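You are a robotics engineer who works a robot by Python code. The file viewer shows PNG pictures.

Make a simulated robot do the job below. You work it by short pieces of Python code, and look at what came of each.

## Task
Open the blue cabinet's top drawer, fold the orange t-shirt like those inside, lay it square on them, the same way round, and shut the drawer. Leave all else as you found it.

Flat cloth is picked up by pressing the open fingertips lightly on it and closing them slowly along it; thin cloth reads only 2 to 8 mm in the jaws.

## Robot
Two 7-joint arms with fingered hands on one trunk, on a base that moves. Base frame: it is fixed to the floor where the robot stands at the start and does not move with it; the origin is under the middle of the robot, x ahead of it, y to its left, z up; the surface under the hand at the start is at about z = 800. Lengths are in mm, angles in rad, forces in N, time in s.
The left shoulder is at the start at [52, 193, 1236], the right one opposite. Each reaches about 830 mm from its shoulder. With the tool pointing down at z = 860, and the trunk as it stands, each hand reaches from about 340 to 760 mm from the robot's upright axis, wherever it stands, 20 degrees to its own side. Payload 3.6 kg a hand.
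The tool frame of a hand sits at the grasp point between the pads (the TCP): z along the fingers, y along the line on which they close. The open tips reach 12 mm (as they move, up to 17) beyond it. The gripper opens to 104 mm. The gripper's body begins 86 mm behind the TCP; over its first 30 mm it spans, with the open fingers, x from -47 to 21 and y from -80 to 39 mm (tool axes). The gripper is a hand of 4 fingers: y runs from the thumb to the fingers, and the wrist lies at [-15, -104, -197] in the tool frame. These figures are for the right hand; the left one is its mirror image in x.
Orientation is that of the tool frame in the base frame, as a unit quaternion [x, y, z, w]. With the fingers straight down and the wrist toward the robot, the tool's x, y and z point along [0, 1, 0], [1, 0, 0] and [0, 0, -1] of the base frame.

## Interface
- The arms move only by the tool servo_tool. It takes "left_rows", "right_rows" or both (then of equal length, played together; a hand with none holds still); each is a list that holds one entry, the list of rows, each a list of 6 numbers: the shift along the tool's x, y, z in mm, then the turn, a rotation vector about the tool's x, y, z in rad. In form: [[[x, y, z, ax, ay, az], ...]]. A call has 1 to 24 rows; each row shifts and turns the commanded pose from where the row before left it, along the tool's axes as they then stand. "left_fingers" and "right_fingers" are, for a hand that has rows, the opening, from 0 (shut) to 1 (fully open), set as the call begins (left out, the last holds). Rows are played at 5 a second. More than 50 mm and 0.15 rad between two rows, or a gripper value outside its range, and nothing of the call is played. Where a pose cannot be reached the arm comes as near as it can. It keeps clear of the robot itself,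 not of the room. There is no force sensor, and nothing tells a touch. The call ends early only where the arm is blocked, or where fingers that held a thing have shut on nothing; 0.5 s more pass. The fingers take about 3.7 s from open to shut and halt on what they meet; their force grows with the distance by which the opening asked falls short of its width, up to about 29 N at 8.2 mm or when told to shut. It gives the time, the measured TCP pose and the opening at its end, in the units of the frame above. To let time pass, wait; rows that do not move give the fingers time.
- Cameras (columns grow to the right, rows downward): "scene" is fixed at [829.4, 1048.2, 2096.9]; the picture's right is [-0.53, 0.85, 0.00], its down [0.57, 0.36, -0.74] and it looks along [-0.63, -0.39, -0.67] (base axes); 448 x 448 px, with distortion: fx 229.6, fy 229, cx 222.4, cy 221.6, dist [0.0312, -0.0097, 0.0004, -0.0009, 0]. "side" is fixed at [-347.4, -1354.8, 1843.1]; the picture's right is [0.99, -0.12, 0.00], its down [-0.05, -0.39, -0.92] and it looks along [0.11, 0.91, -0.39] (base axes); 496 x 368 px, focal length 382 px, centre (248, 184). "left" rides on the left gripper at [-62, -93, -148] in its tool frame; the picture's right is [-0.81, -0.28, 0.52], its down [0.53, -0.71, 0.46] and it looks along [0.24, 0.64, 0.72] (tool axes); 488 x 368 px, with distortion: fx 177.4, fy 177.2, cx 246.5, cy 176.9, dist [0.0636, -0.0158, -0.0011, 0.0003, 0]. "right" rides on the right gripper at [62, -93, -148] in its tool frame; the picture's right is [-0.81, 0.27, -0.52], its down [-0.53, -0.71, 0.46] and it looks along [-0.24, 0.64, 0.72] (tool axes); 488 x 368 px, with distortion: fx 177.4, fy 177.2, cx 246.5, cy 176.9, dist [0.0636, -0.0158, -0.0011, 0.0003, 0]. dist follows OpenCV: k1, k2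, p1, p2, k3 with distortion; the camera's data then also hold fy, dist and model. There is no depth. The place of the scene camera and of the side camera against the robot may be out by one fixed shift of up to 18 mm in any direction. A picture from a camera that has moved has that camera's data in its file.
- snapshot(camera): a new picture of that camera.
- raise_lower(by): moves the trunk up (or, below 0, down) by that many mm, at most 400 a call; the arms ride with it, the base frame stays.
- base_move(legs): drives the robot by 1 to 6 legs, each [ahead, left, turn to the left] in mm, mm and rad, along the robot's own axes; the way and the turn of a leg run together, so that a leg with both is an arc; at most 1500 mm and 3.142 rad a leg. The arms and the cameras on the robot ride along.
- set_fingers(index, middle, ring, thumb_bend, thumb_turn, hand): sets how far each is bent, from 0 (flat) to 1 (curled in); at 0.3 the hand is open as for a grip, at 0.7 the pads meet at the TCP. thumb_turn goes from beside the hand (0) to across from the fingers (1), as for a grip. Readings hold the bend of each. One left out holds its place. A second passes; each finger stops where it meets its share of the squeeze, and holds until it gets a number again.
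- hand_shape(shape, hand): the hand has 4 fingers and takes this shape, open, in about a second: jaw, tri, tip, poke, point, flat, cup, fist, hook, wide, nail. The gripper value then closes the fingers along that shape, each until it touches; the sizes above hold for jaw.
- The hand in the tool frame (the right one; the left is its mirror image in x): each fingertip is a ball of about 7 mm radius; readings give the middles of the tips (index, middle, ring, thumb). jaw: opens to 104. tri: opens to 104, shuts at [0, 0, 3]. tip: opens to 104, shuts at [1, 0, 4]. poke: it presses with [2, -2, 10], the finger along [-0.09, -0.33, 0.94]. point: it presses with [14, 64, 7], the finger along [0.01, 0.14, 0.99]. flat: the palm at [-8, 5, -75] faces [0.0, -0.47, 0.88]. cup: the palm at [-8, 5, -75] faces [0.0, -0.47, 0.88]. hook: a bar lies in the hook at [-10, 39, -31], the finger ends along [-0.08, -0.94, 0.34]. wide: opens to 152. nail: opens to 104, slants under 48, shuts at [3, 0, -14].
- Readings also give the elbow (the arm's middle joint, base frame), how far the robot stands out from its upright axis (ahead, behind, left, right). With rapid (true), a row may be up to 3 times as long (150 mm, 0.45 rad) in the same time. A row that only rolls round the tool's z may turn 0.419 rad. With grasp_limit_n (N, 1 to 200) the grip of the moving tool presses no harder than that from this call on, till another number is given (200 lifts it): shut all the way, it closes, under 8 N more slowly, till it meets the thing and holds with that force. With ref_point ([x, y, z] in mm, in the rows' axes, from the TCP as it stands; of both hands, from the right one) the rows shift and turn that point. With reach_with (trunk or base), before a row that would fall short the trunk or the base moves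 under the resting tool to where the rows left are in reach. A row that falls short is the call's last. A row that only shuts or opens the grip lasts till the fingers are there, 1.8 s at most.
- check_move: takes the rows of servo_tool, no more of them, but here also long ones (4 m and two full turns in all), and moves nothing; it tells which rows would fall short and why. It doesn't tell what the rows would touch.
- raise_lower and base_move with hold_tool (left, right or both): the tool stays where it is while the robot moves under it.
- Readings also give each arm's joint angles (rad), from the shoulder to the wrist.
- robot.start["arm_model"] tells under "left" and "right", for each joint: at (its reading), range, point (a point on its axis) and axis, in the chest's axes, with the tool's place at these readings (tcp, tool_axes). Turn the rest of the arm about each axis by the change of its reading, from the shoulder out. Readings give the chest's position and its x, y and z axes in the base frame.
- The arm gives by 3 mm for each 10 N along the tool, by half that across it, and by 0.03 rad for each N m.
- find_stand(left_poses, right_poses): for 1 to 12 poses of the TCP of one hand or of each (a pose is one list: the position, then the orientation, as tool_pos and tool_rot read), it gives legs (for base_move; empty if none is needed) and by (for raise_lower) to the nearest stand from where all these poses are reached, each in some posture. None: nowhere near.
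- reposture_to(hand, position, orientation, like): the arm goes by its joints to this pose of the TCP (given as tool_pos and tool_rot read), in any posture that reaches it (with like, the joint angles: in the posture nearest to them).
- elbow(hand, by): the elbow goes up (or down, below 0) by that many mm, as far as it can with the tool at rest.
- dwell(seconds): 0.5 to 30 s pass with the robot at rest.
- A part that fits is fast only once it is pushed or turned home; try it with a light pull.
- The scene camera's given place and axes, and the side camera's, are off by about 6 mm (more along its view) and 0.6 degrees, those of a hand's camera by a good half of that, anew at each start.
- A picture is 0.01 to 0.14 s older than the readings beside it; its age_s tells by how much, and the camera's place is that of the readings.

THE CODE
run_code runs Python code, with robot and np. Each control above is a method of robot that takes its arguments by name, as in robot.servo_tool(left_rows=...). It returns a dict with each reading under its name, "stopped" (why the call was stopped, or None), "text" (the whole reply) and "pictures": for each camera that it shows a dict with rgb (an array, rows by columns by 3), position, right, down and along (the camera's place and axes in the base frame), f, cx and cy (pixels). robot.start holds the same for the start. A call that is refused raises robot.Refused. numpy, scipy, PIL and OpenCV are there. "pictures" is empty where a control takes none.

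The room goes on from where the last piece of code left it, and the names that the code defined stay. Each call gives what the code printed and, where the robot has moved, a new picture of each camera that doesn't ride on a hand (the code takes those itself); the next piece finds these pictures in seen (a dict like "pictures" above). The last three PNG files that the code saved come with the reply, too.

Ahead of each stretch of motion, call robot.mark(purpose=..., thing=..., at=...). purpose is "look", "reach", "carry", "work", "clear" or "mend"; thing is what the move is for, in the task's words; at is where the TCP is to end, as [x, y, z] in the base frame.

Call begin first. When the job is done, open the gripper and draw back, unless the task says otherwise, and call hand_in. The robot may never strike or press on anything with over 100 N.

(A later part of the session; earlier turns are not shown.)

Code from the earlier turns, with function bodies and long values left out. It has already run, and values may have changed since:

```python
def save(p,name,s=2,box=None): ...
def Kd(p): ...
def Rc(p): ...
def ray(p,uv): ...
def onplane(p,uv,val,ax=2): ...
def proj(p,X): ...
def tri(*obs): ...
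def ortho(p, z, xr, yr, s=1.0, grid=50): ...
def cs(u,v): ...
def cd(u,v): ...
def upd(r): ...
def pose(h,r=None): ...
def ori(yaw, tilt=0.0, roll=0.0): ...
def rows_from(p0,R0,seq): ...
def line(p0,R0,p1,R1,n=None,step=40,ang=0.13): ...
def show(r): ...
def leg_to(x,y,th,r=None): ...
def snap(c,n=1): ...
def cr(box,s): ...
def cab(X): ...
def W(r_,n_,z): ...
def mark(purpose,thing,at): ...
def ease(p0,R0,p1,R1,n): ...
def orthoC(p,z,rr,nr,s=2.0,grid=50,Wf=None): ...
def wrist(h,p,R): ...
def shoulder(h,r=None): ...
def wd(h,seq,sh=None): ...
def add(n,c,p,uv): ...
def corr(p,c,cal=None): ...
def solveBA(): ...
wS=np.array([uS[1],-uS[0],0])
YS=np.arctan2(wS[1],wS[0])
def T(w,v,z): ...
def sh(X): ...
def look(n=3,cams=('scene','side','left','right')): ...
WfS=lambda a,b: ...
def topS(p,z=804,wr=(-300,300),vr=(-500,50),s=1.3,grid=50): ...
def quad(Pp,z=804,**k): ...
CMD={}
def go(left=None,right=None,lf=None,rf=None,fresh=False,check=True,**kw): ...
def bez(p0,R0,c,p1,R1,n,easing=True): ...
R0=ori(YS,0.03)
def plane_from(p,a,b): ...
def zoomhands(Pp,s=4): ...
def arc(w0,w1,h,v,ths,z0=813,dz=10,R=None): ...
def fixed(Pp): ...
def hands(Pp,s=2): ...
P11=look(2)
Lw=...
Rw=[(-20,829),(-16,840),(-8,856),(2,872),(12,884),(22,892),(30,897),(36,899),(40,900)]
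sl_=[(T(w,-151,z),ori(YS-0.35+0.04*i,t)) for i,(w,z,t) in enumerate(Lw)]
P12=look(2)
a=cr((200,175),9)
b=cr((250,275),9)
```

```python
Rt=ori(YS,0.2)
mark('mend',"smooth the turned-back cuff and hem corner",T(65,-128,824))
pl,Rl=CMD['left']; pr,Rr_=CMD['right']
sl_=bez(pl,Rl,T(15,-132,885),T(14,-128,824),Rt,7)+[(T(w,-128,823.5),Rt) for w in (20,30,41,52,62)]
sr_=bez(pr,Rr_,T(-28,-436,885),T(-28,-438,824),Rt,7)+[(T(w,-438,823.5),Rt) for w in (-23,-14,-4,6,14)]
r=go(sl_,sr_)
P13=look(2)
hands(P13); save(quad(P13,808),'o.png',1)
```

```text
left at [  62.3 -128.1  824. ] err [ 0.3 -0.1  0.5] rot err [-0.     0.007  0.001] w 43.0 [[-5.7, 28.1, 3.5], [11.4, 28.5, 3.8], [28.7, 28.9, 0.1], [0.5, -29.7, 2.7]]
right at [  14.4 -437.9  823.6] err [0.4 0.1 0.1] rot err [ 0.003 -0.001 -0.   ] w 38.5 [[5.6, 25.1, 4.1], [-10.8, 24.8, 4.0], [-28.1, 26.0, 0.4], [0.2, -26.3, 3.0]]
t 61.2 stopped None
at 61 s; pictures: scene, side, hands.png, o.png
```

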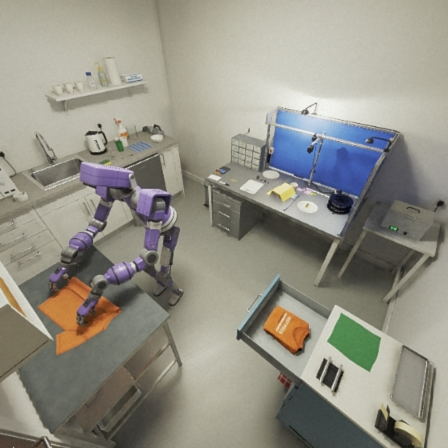

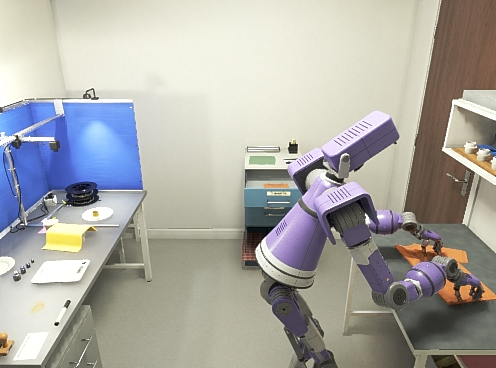

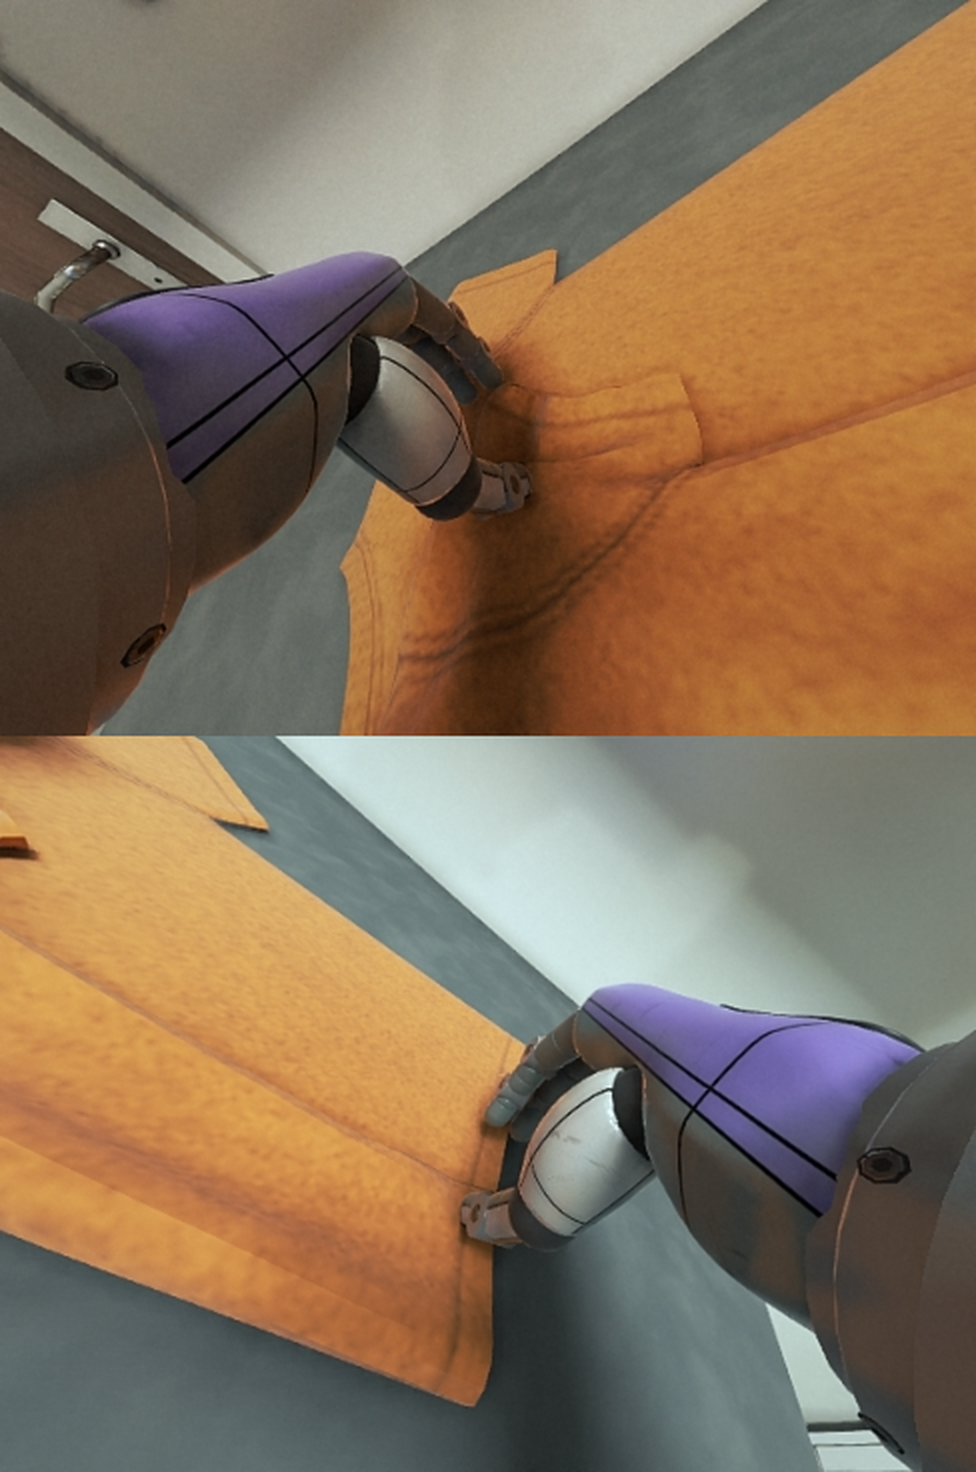

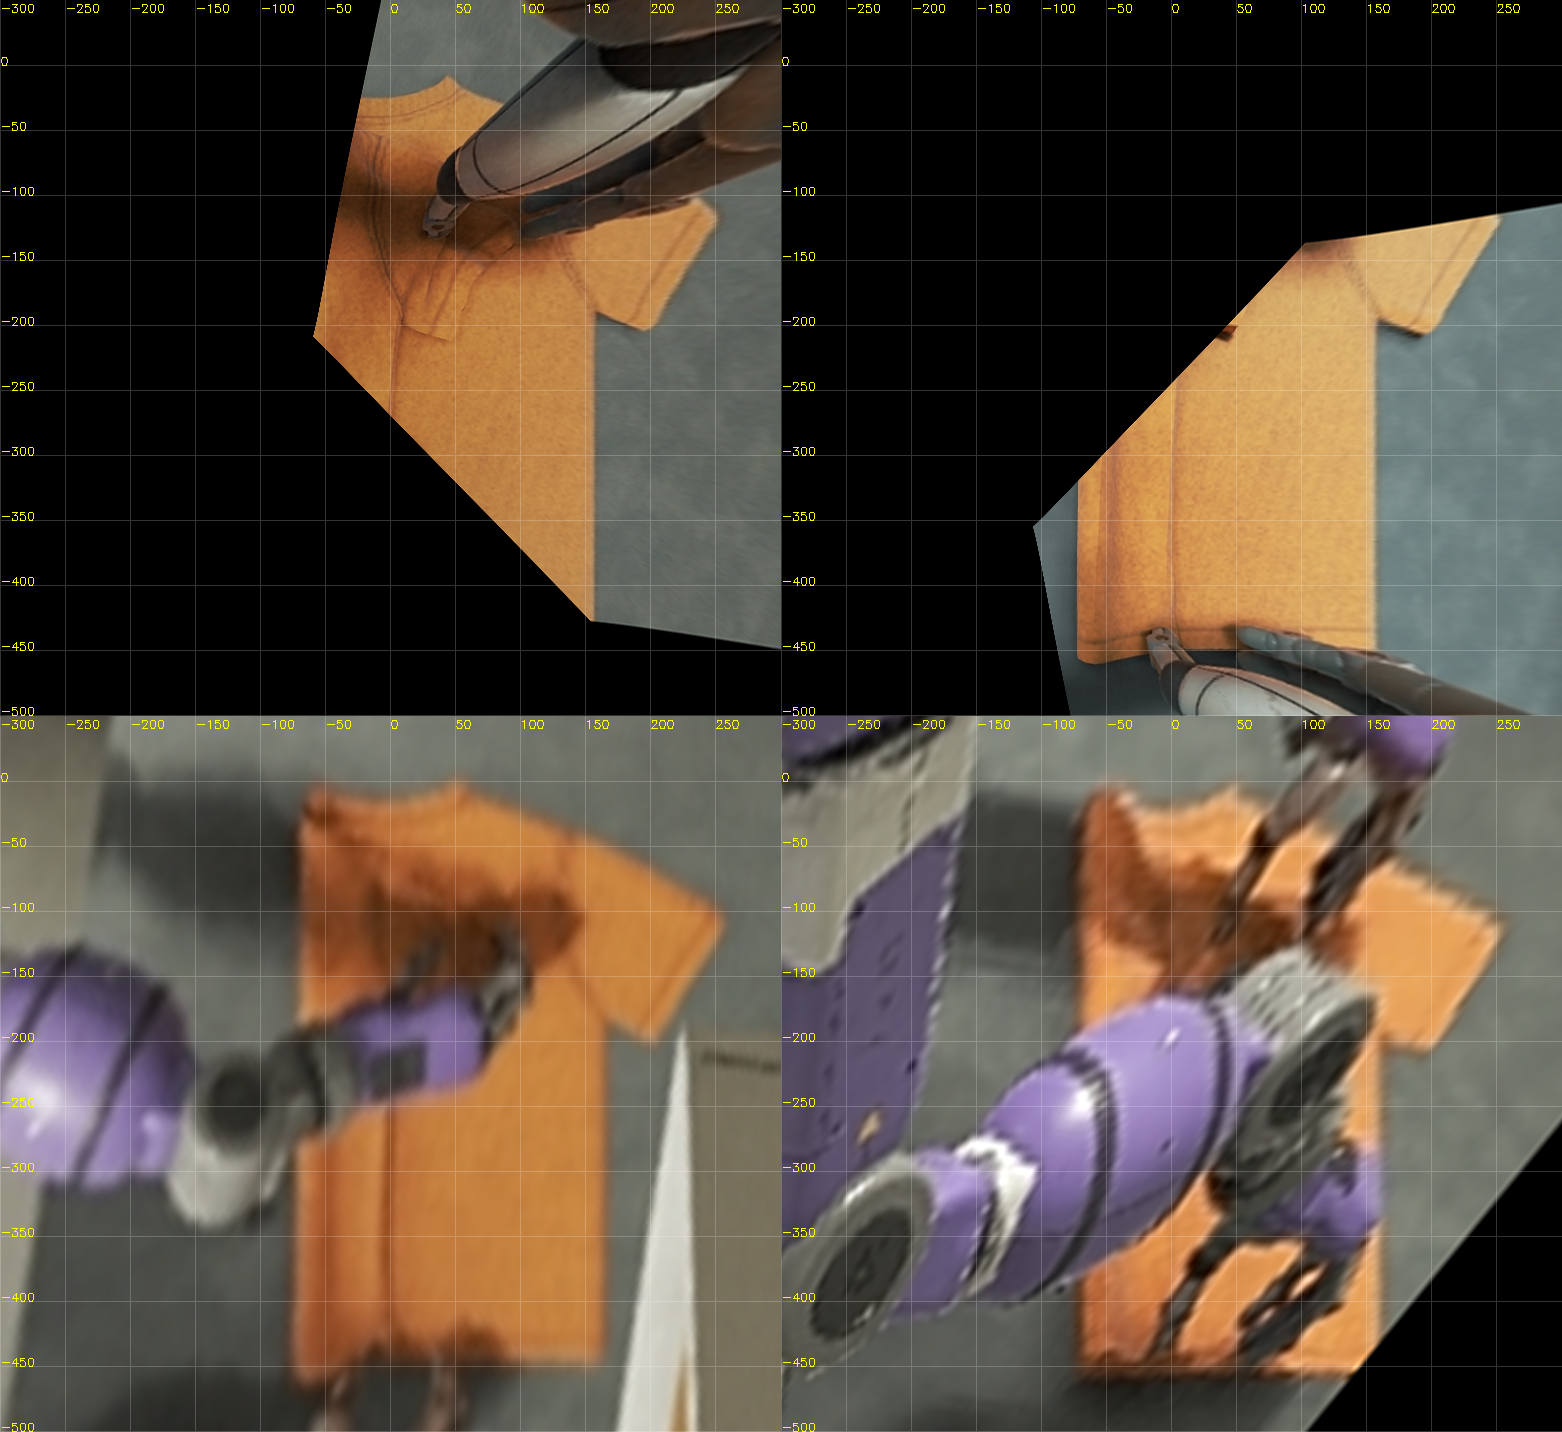

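```python
mark('mend',"ease the near fold back to its line",T(38,-128,823))
r=go([(T(w,-128,823),Rt) for w in (59,53,46,41,38)],[(T(w,-438,823),Rt) for w in (11,6,0,-4,-7)])
P14=look(2)
hands(P14); save(quad(P14,808),'o.png',1)
```

```text
left at [  38.3 -128.2  823.1] err [ 0.3 -0.2  0.1] rot err [ 0.     0.004 -0.   ] w 43.0 [[-5.7, 28.1, 3.5], [11.4, 28.5, 3.8], [28.7, 28.9, 0.1], [0.5, -29.7, 2.7]]
right at [  -6.7 -438.1  823.3] err [ 0.3 -0.1  0.3] rot err [ 0.003 -0.001 -0.   ] w 38.5 [[5.6, 25.1, 4.1], [-10.8, 24.8, 4.0], [-28.1, 26.0, 0.4], [0.2, -26.3, 3.0]]
t 62.6 stopped None
at 63 s; pictures: scene, side, hands.png, o.png
```

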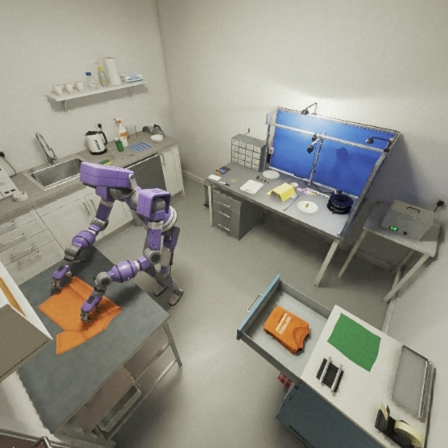

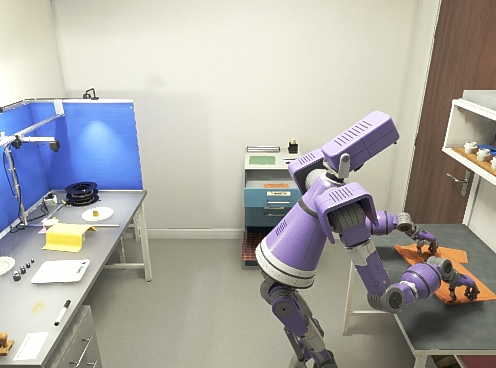

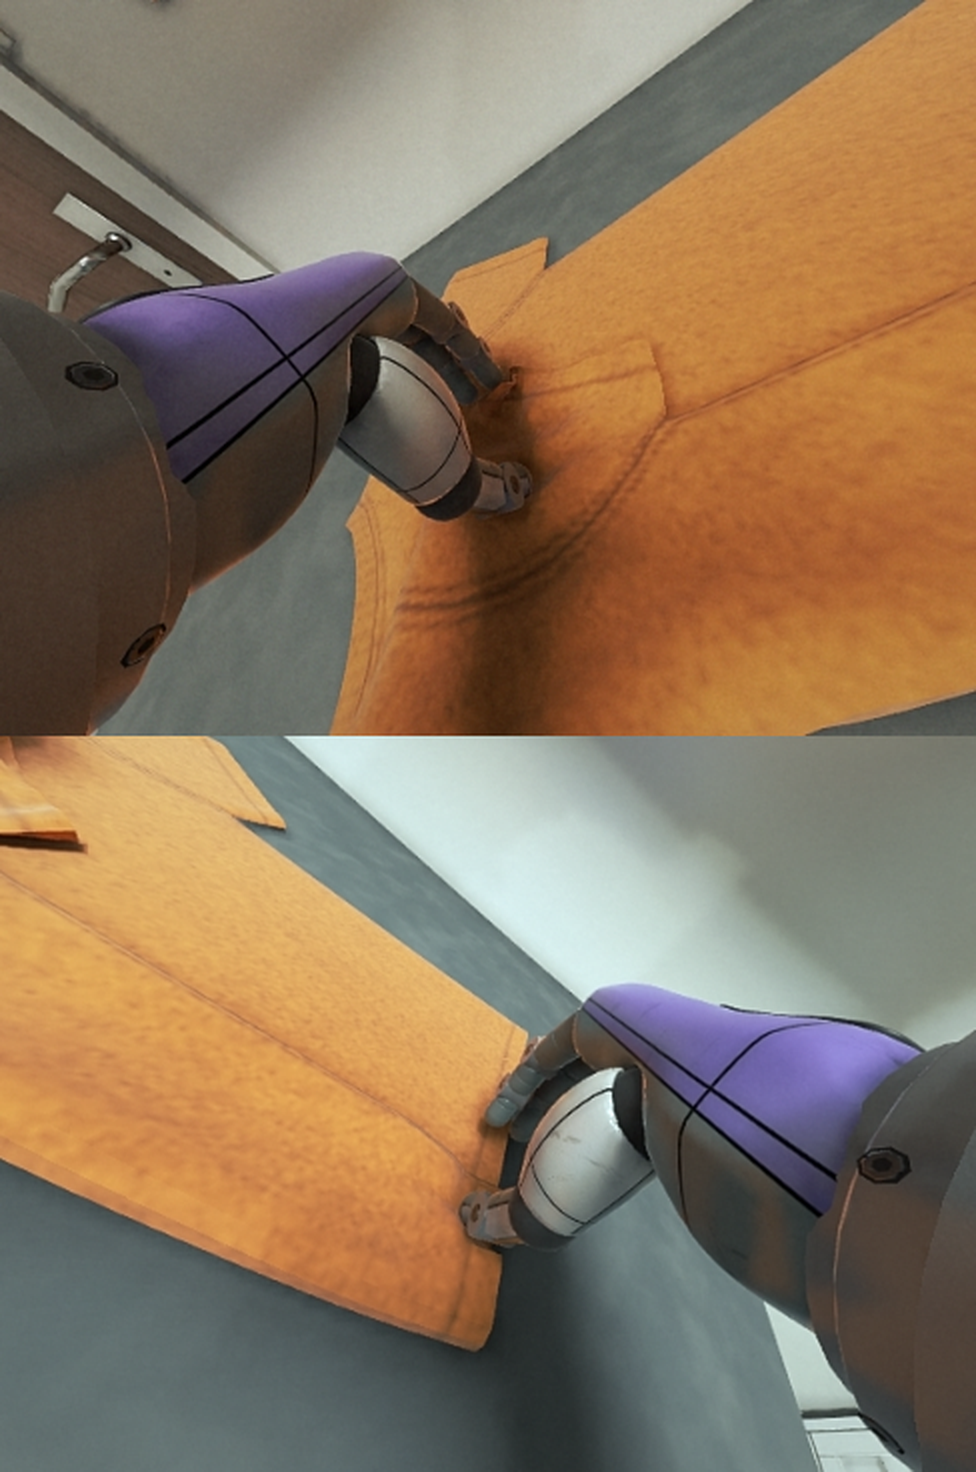

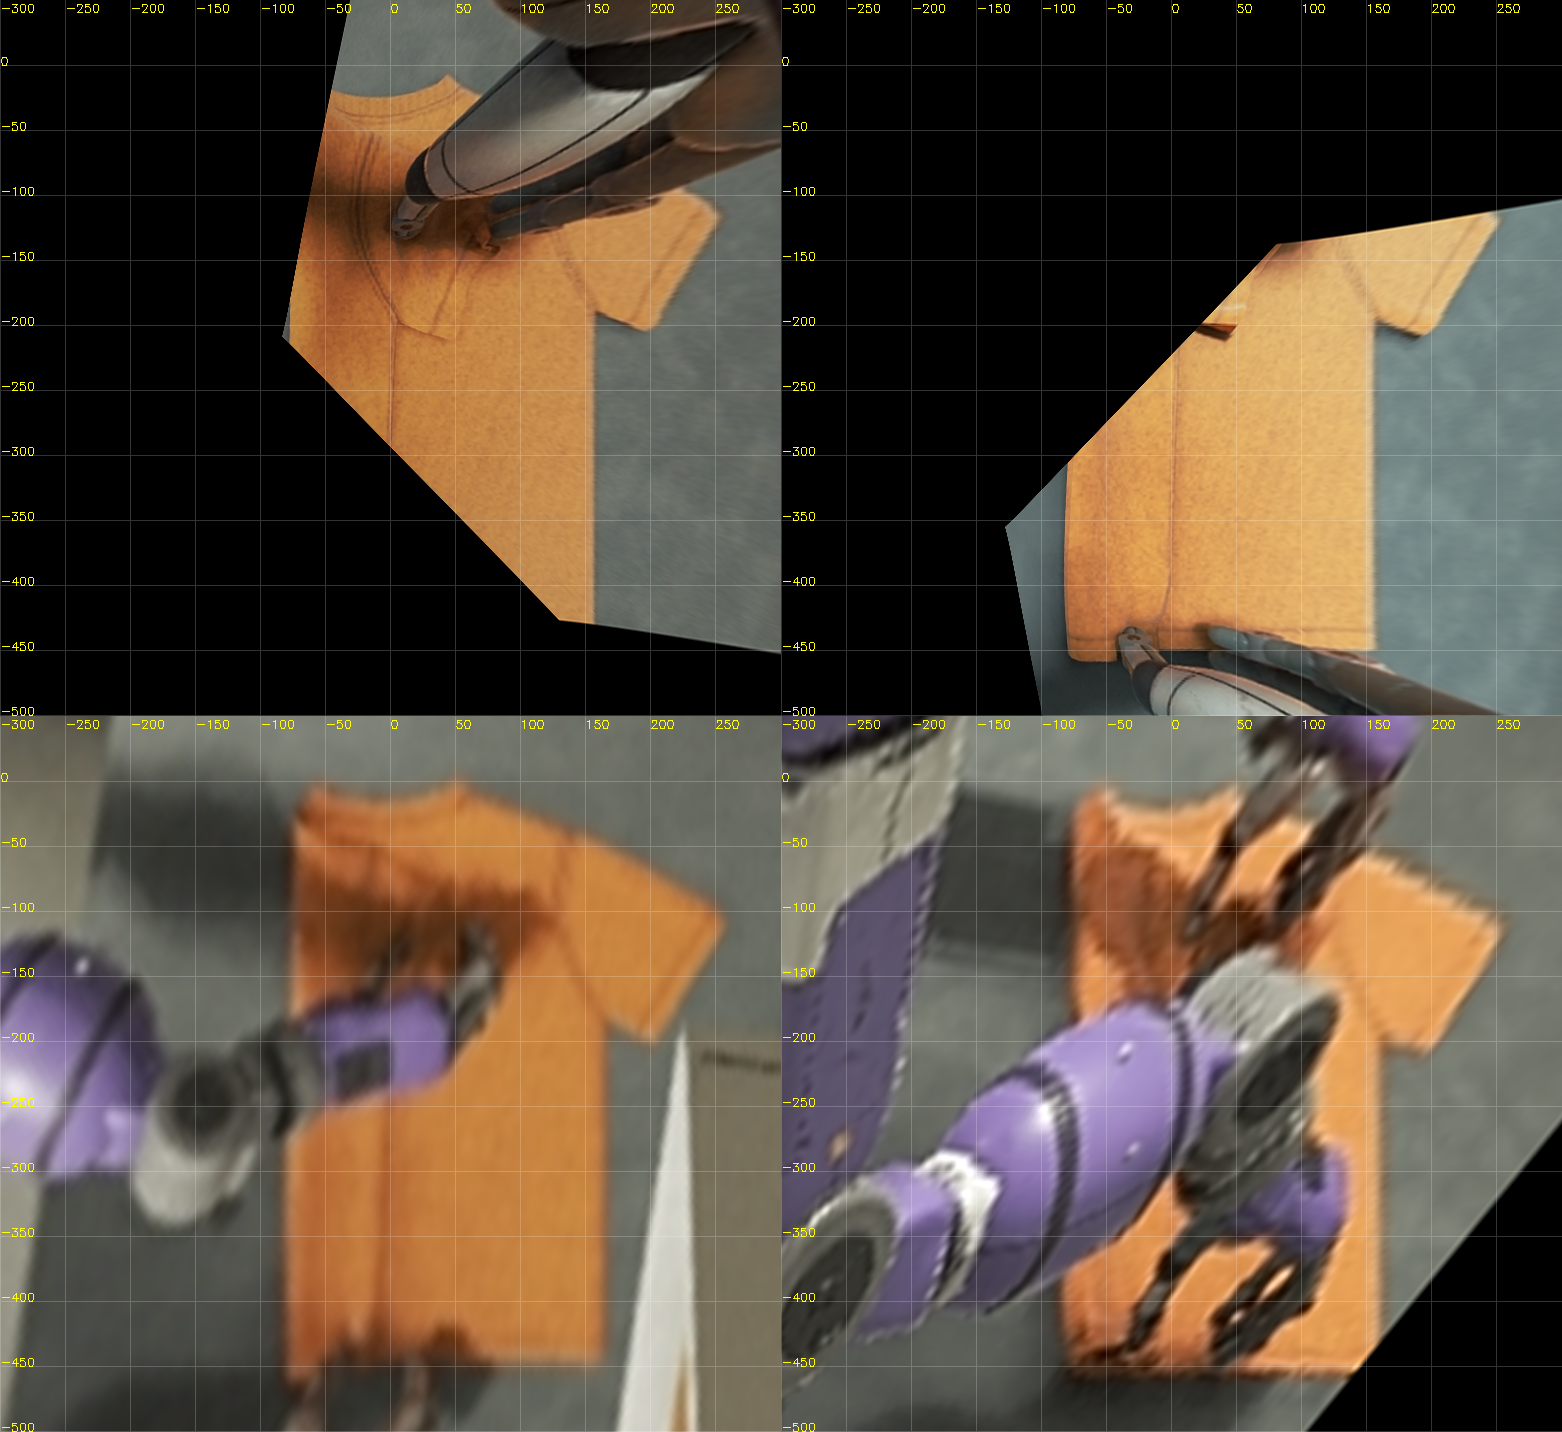

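```python
mark('mend',"ease the near fold back to its line",T(17,-128,825))
R3=ori(YS,0.3)
r=go([(T(35,-128,823.7),ori(YS,0.25))]+[(T(w,-128,824.7),R3) for w in (29,23,18,16)],[(T(-10,-438,823.4),ori(YS,0.25))]+[(T(w,-438,824.3),R3) for w in (-15,-20,-24,-26)])
P15=look(2)
hands(P15); save(quad(P15,808),'o.png',1)
```

```text
left at [  15.9 -128.7  825. ] err [-0.  -0.7  0.3] rot err [0.001 0.005 0.003] w 43.0 [[-5.7, 28.1, 3.5], [11.4, 28.5, 3.8], [28.7, 28.9, 0.1], [0.5, -29.7, 2.7]]
right at [ -25.2 -438.2  824.4] err [ 0.8 -0.1  0.1] rot err [0.003 0.003 0.   ] w 38.5 [[5.6, 25.1, 4.1], [-10.8, 24.8, 4.0], [-28.1, 26.0, 0.4], [0.7, -26.0, 3.4]]
t 63.9 stopped None
at 64 s; pictures: scene, side, hands.png, o.png
```

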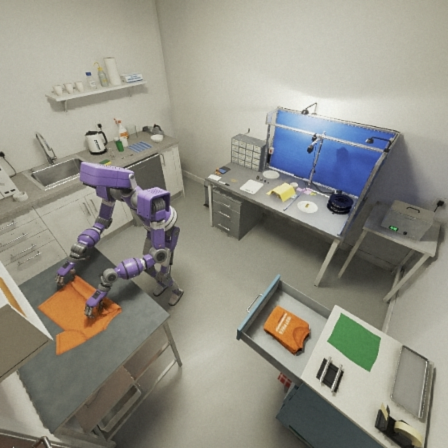

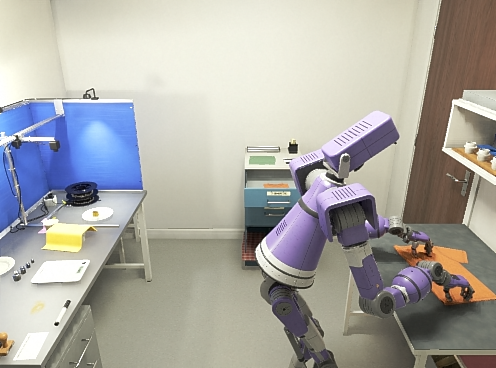

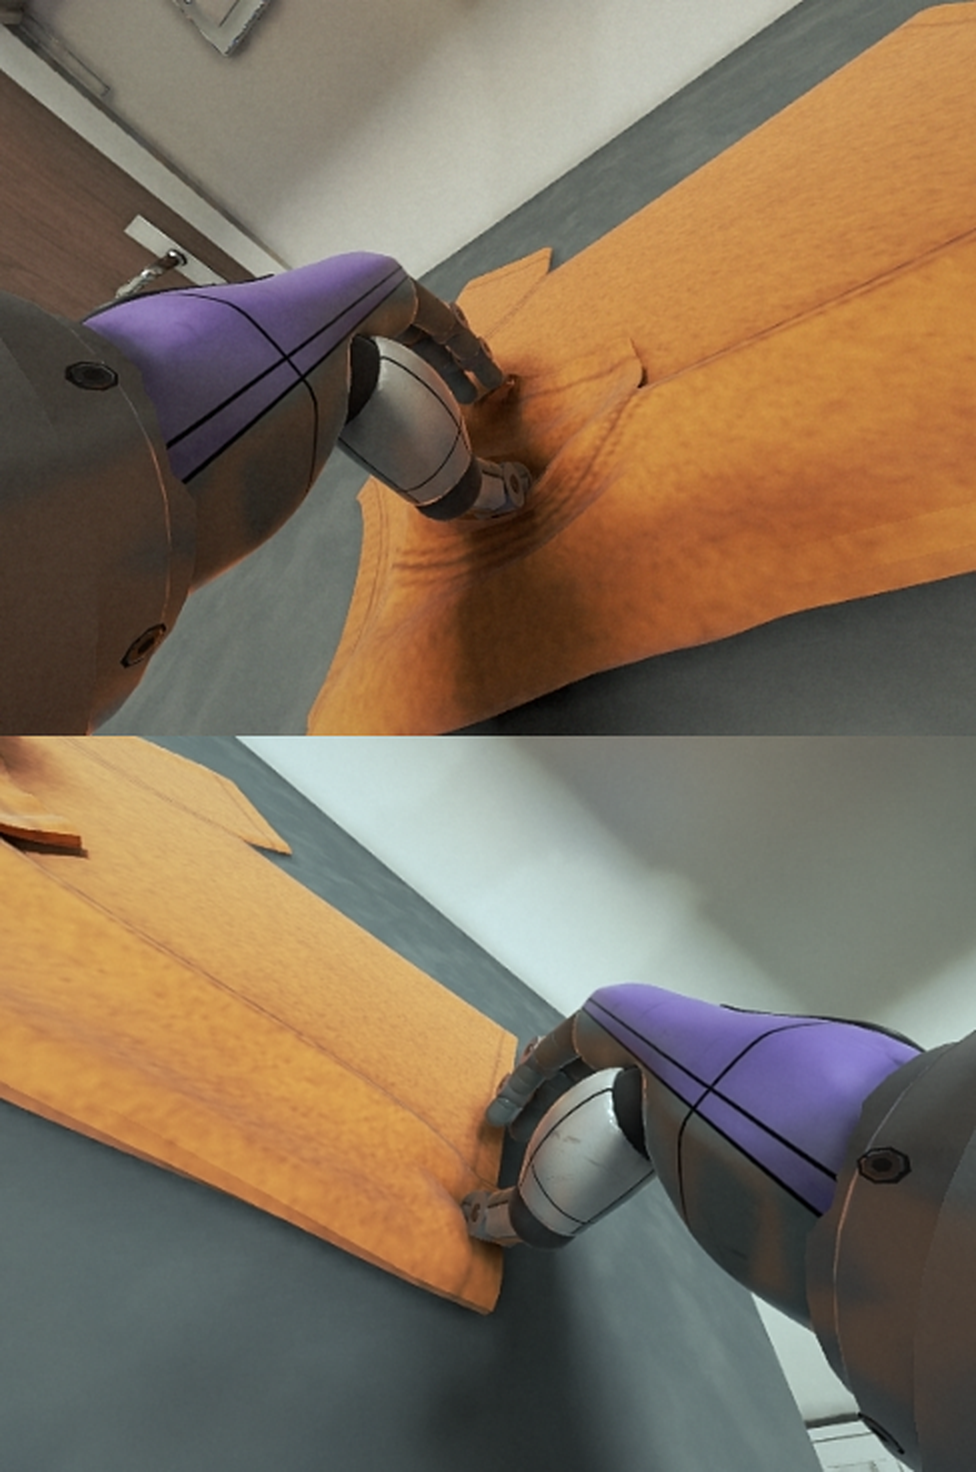

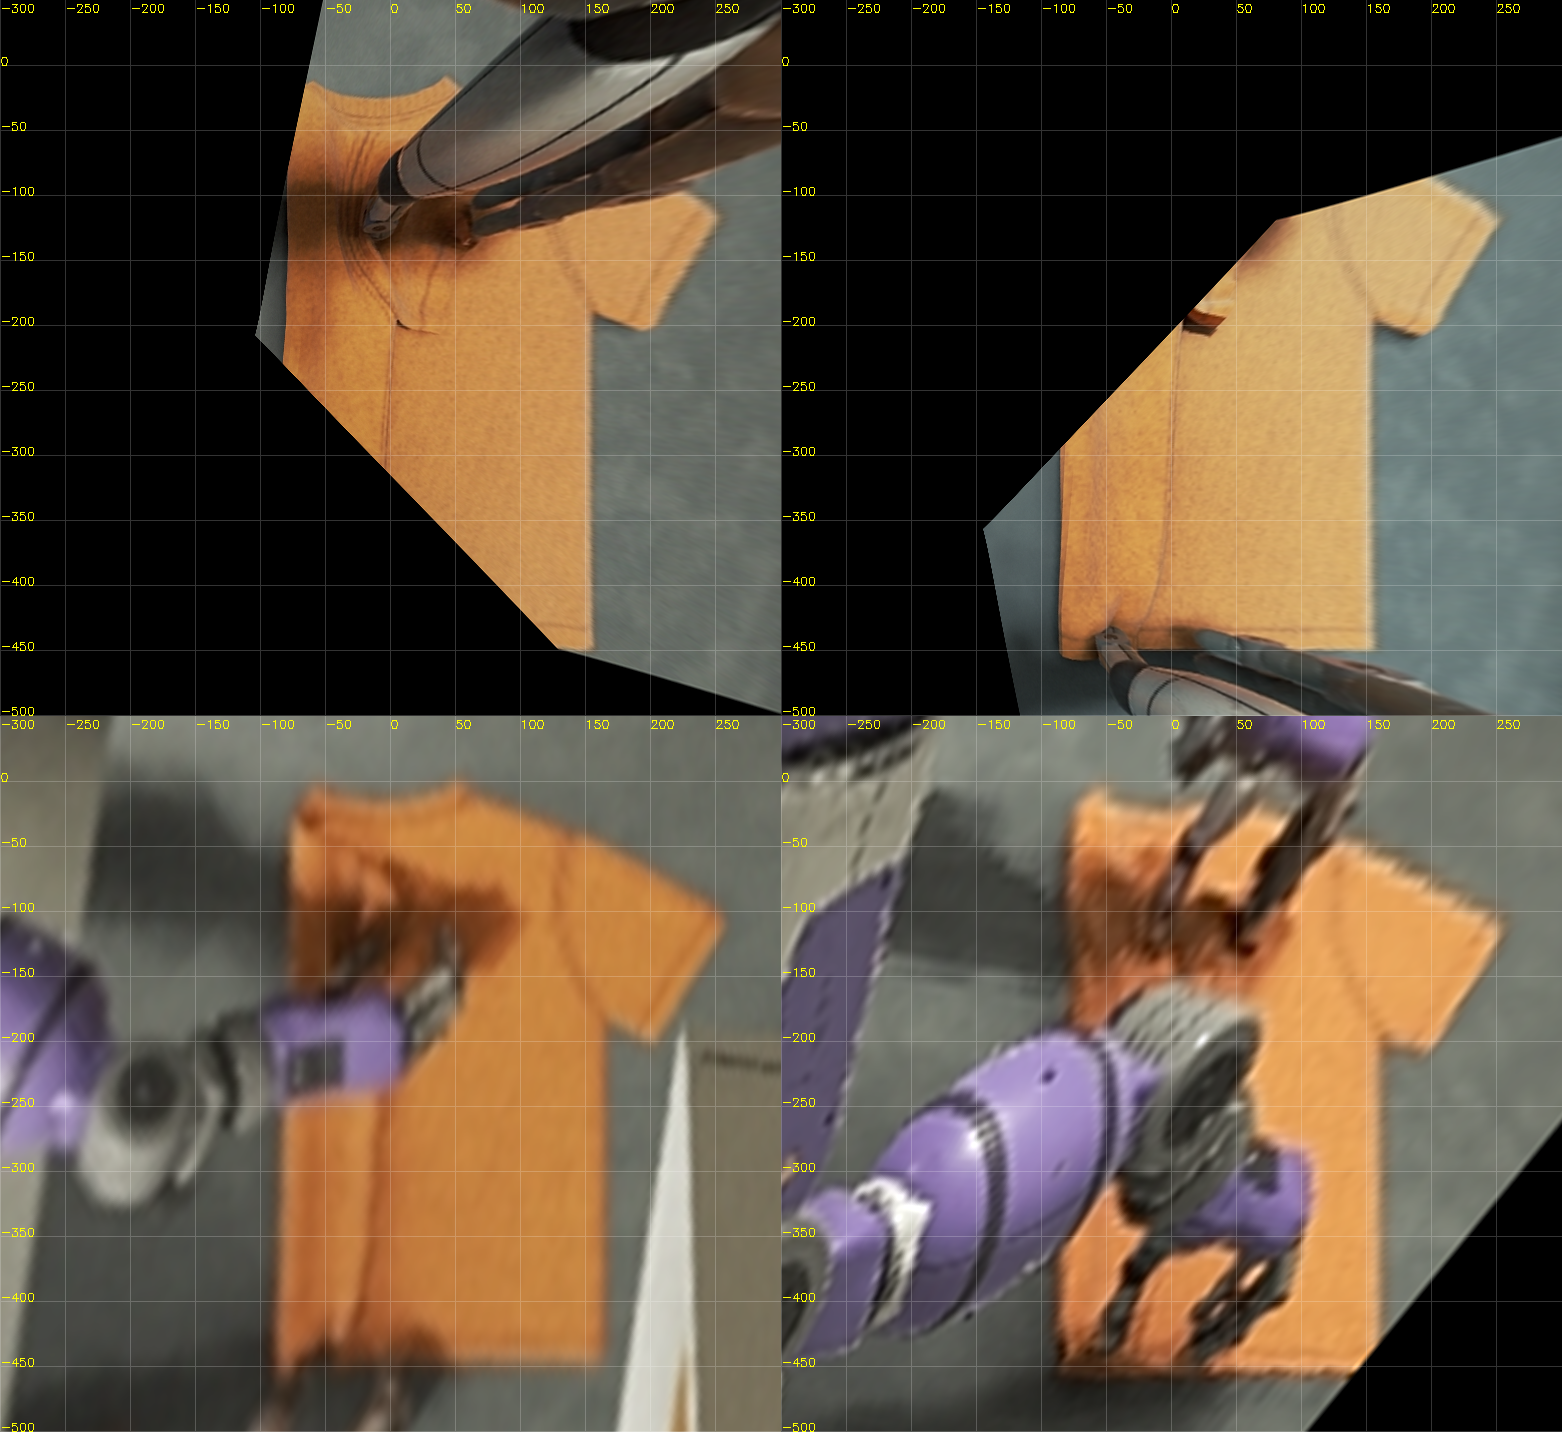

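```python
mark('reach',"orange t-shirt's far sleeve and hem corner",T(210,-130,823))
pl,Rl=CMD['left']; pr,Rr_=CMD['right']
sl_=[(T(18,-128,828),R3)]+bez(T(18,-128,828),R3,T(22,-128,880),T(70,-130,885),ori(YS-0.3,0.1),5)
sr_=[(T(-23,-438,828),R3)]+bez(T(-23,-438,828),R3,T(-20,-436,880),T(5,-425,885),ori(YS,0.1),5)
r=go(sl_,sr_)
P16=look(2)
r=upd(robot.base_move(legs=[[130,0,0]])); show(r); CMD.clear()
P17=look(2)
a=[topS(P16['left'],805),topS(P16['right'],805),topS(P17['left'],804),topS(P17['right'],804)]
save(np.concatenate([np.concatenate(a[:2],1),np.concatenate(a[2:],1)],0),'o.png',1); hands(P16)
```

```text
left at [  69.7 -130.5  885.3] err [-0.3 -0.5  0.3] rot err [-0.001  0.004 -0.002] w 43.0 [[-5.7, 28.1, 3.5], [11.4, 28.5, 3.8], [28.7, 28.9, 0.1], [0.5, -29.7, 2.7]]
right at [   4.9 -425.2  885.3] err [-0.  -0.2  0.3] rot err [ 0.002 -0.002 -0.002] w 38.5 [[5.6, 25.1, 4.1], [-10.8, 24.8, 4.0], [-28.1, 26.0, 0.4], [0.7, -26.0, 3.4]]
t 65.8 stopped None
t 67.4 stopped None
left [863.3, 89.5, 885.0] [0.796, 0.603, 0.029, 0.039] w 43.0 elbow [473.0, 218.0, 1029.0] q [1.096, 0.328, -0.499, 1.267, 0.524, -1.061, 0.075]
right [806.2, -206.8, 884.9] [0.698, 0.715, 0.037, 0.035] w 38.5 elbow [432.0, -347.0, 990.0] q [0.888, 0.342, -0.466, 1.635, 0.208, -1.269, 0.471]
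base [208.5, -63.8, 0.014] chest [241.4, -64.4, 1243.9] [-464.0, 72.0] out [720.0, 260.0, 350.0, 360.0]
at 67 s; pictures: scene, side, o.png, hands.png
```

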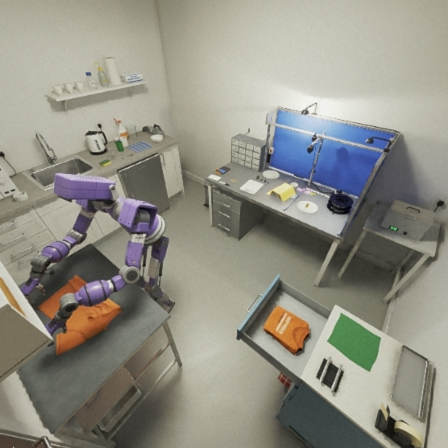

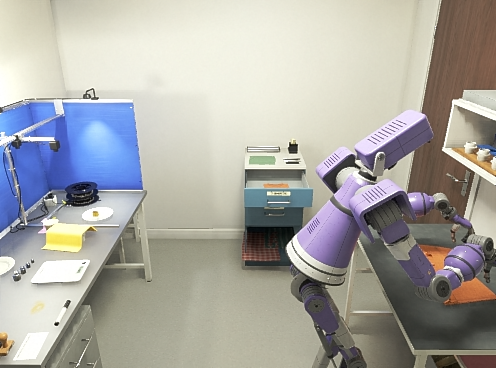

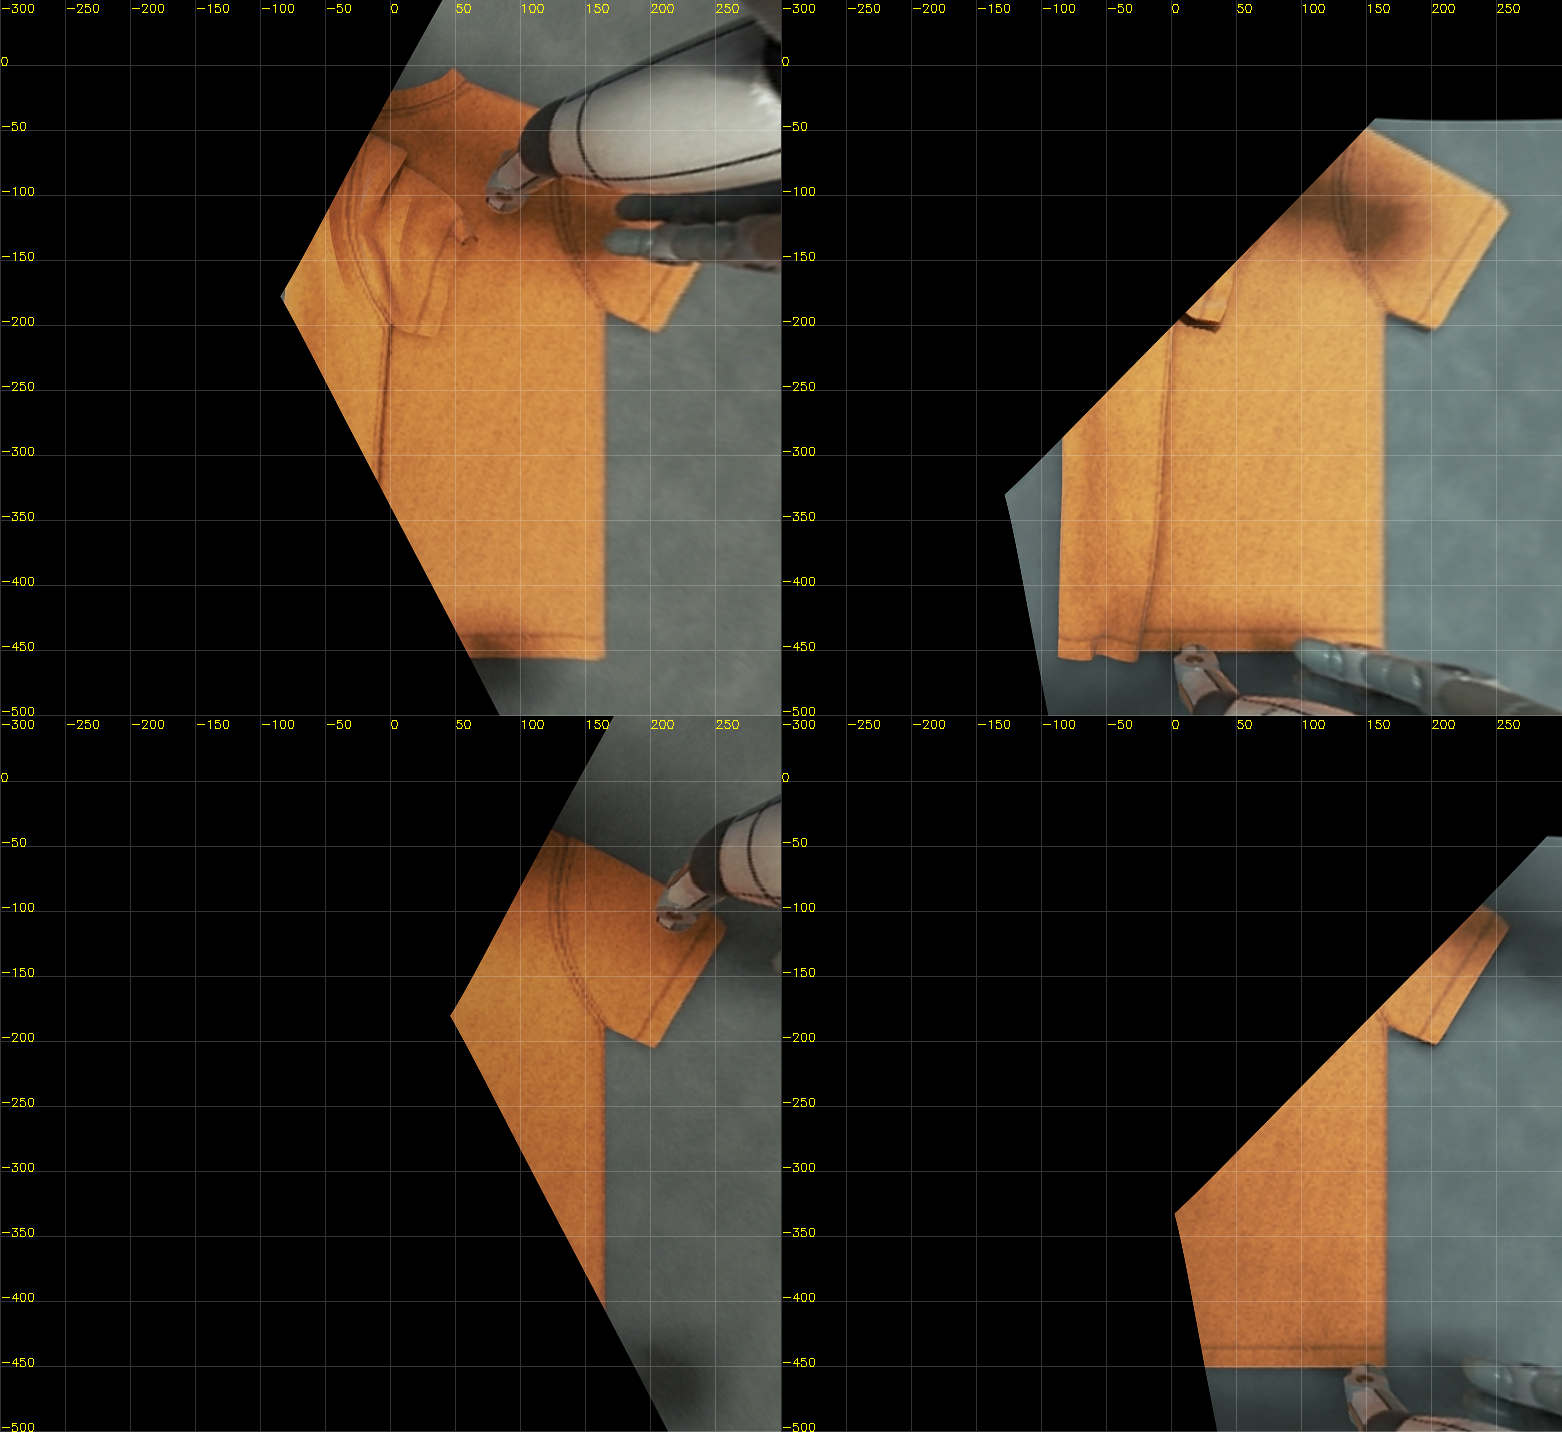

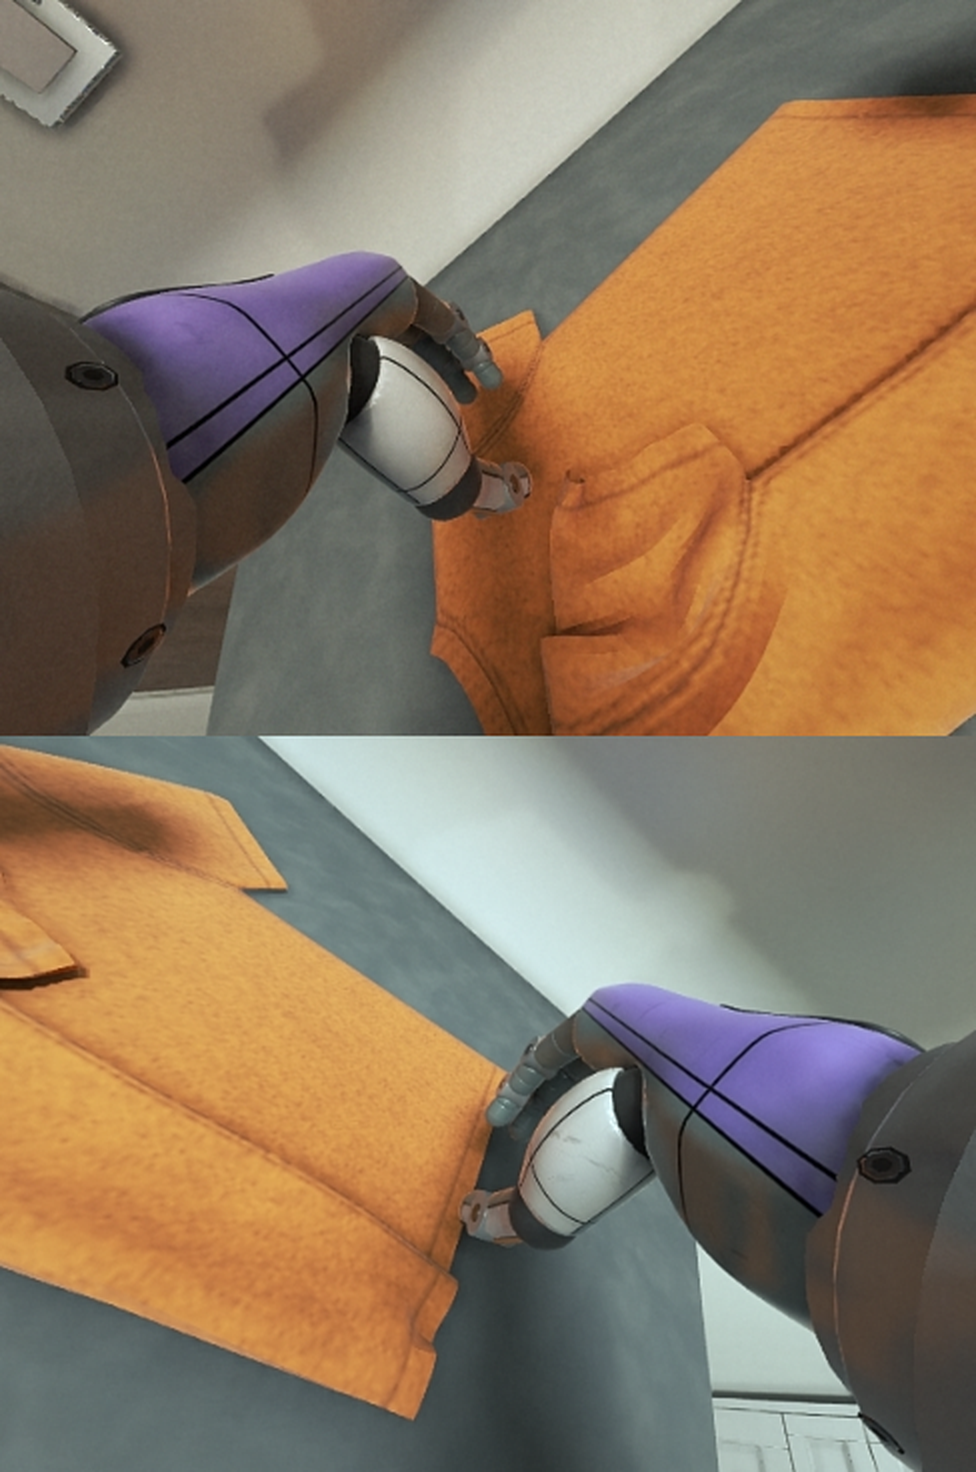

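```python
RL=ori(YS-0.54,0.02); RR=ori(YS,0.02)
gl=T(209,-130,813.3); gr=T(137,-418,813.3)
mark('reach',"orange t-shirt's far sleeve and hem corner",gl)
pl,Rl=pose('left'); pr,Rr_=pose('right')
sl_=bez(pl,Rl,gl+[0,0,45],gl+[0,0,6],RL,5)+[(gl+[0,0,2],RL),(gl,RL)]
sr_=bez(pr,Rr_,gr+[0,0,45],gr+[0,0,6],RR,5)+[(gr+[0,0,2],RR),(gr,RR)]
print(wd('left',sl_),wd('right',sr_))
r=go(sl_,sr_,fresh=True)
P18=look(2,('left','right')); zoomhands(P18)
```

```text
[526, 538, 552, 565, 573, 574, 575] [458, 467, 477, 486, 493, 494, 495]
left at [ 208.9 -129.7  814.2] err [-0.1  0.3  0.9] rot err [ 0.001 -0.006 -0.001] w 42.0 [[-5.7, 28.1, 3.5], [11.4, 28.5, 3.8], [28.7, 28.9, 0.1], [0.5, -29.7, 2.7]]
right at [ 136.9 -418.   814.5] err [-0.1  0.   1.2] rot err [ 0.001 -0.004 -0.002] w 36.5 [[5.6, 25.1, 4.1], [-10.8, 24.8, 4.0], [-28.1, 26.0, 0.4], [0.7, -26.0, 3.4]]
t 69.8 stopped None
at 70 s; pictures: scene, side, zoom.png
```

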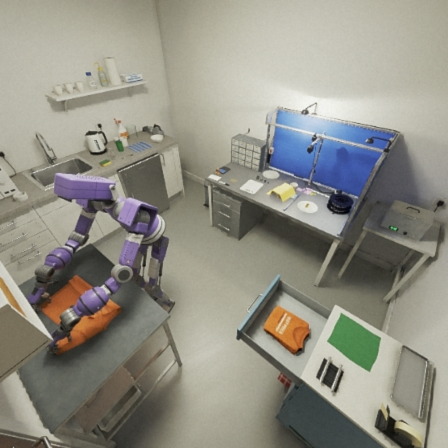

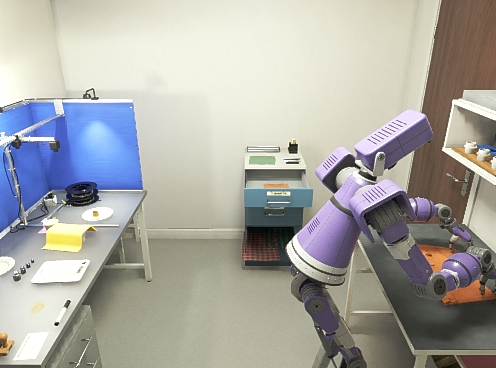

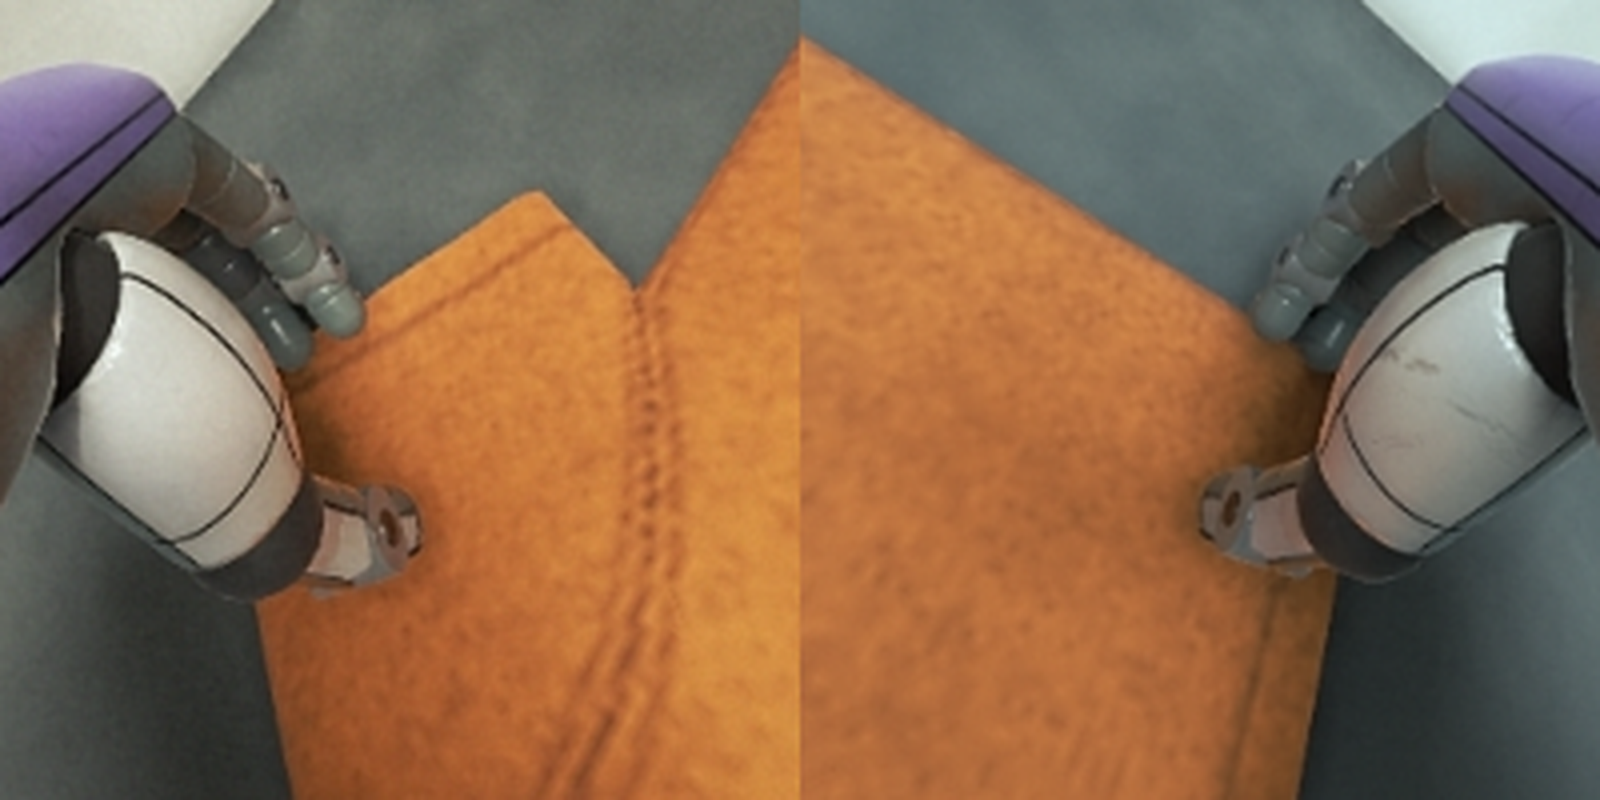

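```python
yl=ori(YS-0.54,0).apply([0,1,0]); yr=wS
mark('work',"pinch the t-shirt's far edge",gl-yl*18)
dz=np.array([0,0,-0.9])
sl_=[(gl+dz-yl*d,RL) for d in (1,4,7,10,13,16,18,18)]
sr_=[(gr+dz-yr*d,RR) for d in (1,4,7,10,13,16,18,18)]
r=go(sl_,sr_,0.0,0.0)
P19=look(2,('left','right')); zoomhands(P19); hands(P19,1.6)
```

```text
left at [ 192.8 -121.7  815. ] err [-0.7 -1.   2.6] rot err [-0.002 -0.001 -0.001] w 0.0 [[-6.6, 3.7, 3.3], [11.5, 2.9, 5.1], [27.9, 0.6, 0.3], [1.2, -8.7, 4.7]]
right at [ 118.6 -417.4  814.4] err [-0.4  0.6  2. ] rot err [ 0.001 -0.001 -0.002] w 0.0 [[7.3, 0.6, 3.1], [-11.4, 3.5, 4.7], [-28.2, -0.9, 1.1], [-1.0, -3.2, 3.0]]
t 71.8 stopped None
at 73 s; pictures: scene, side, zoom.png, hands.png
```

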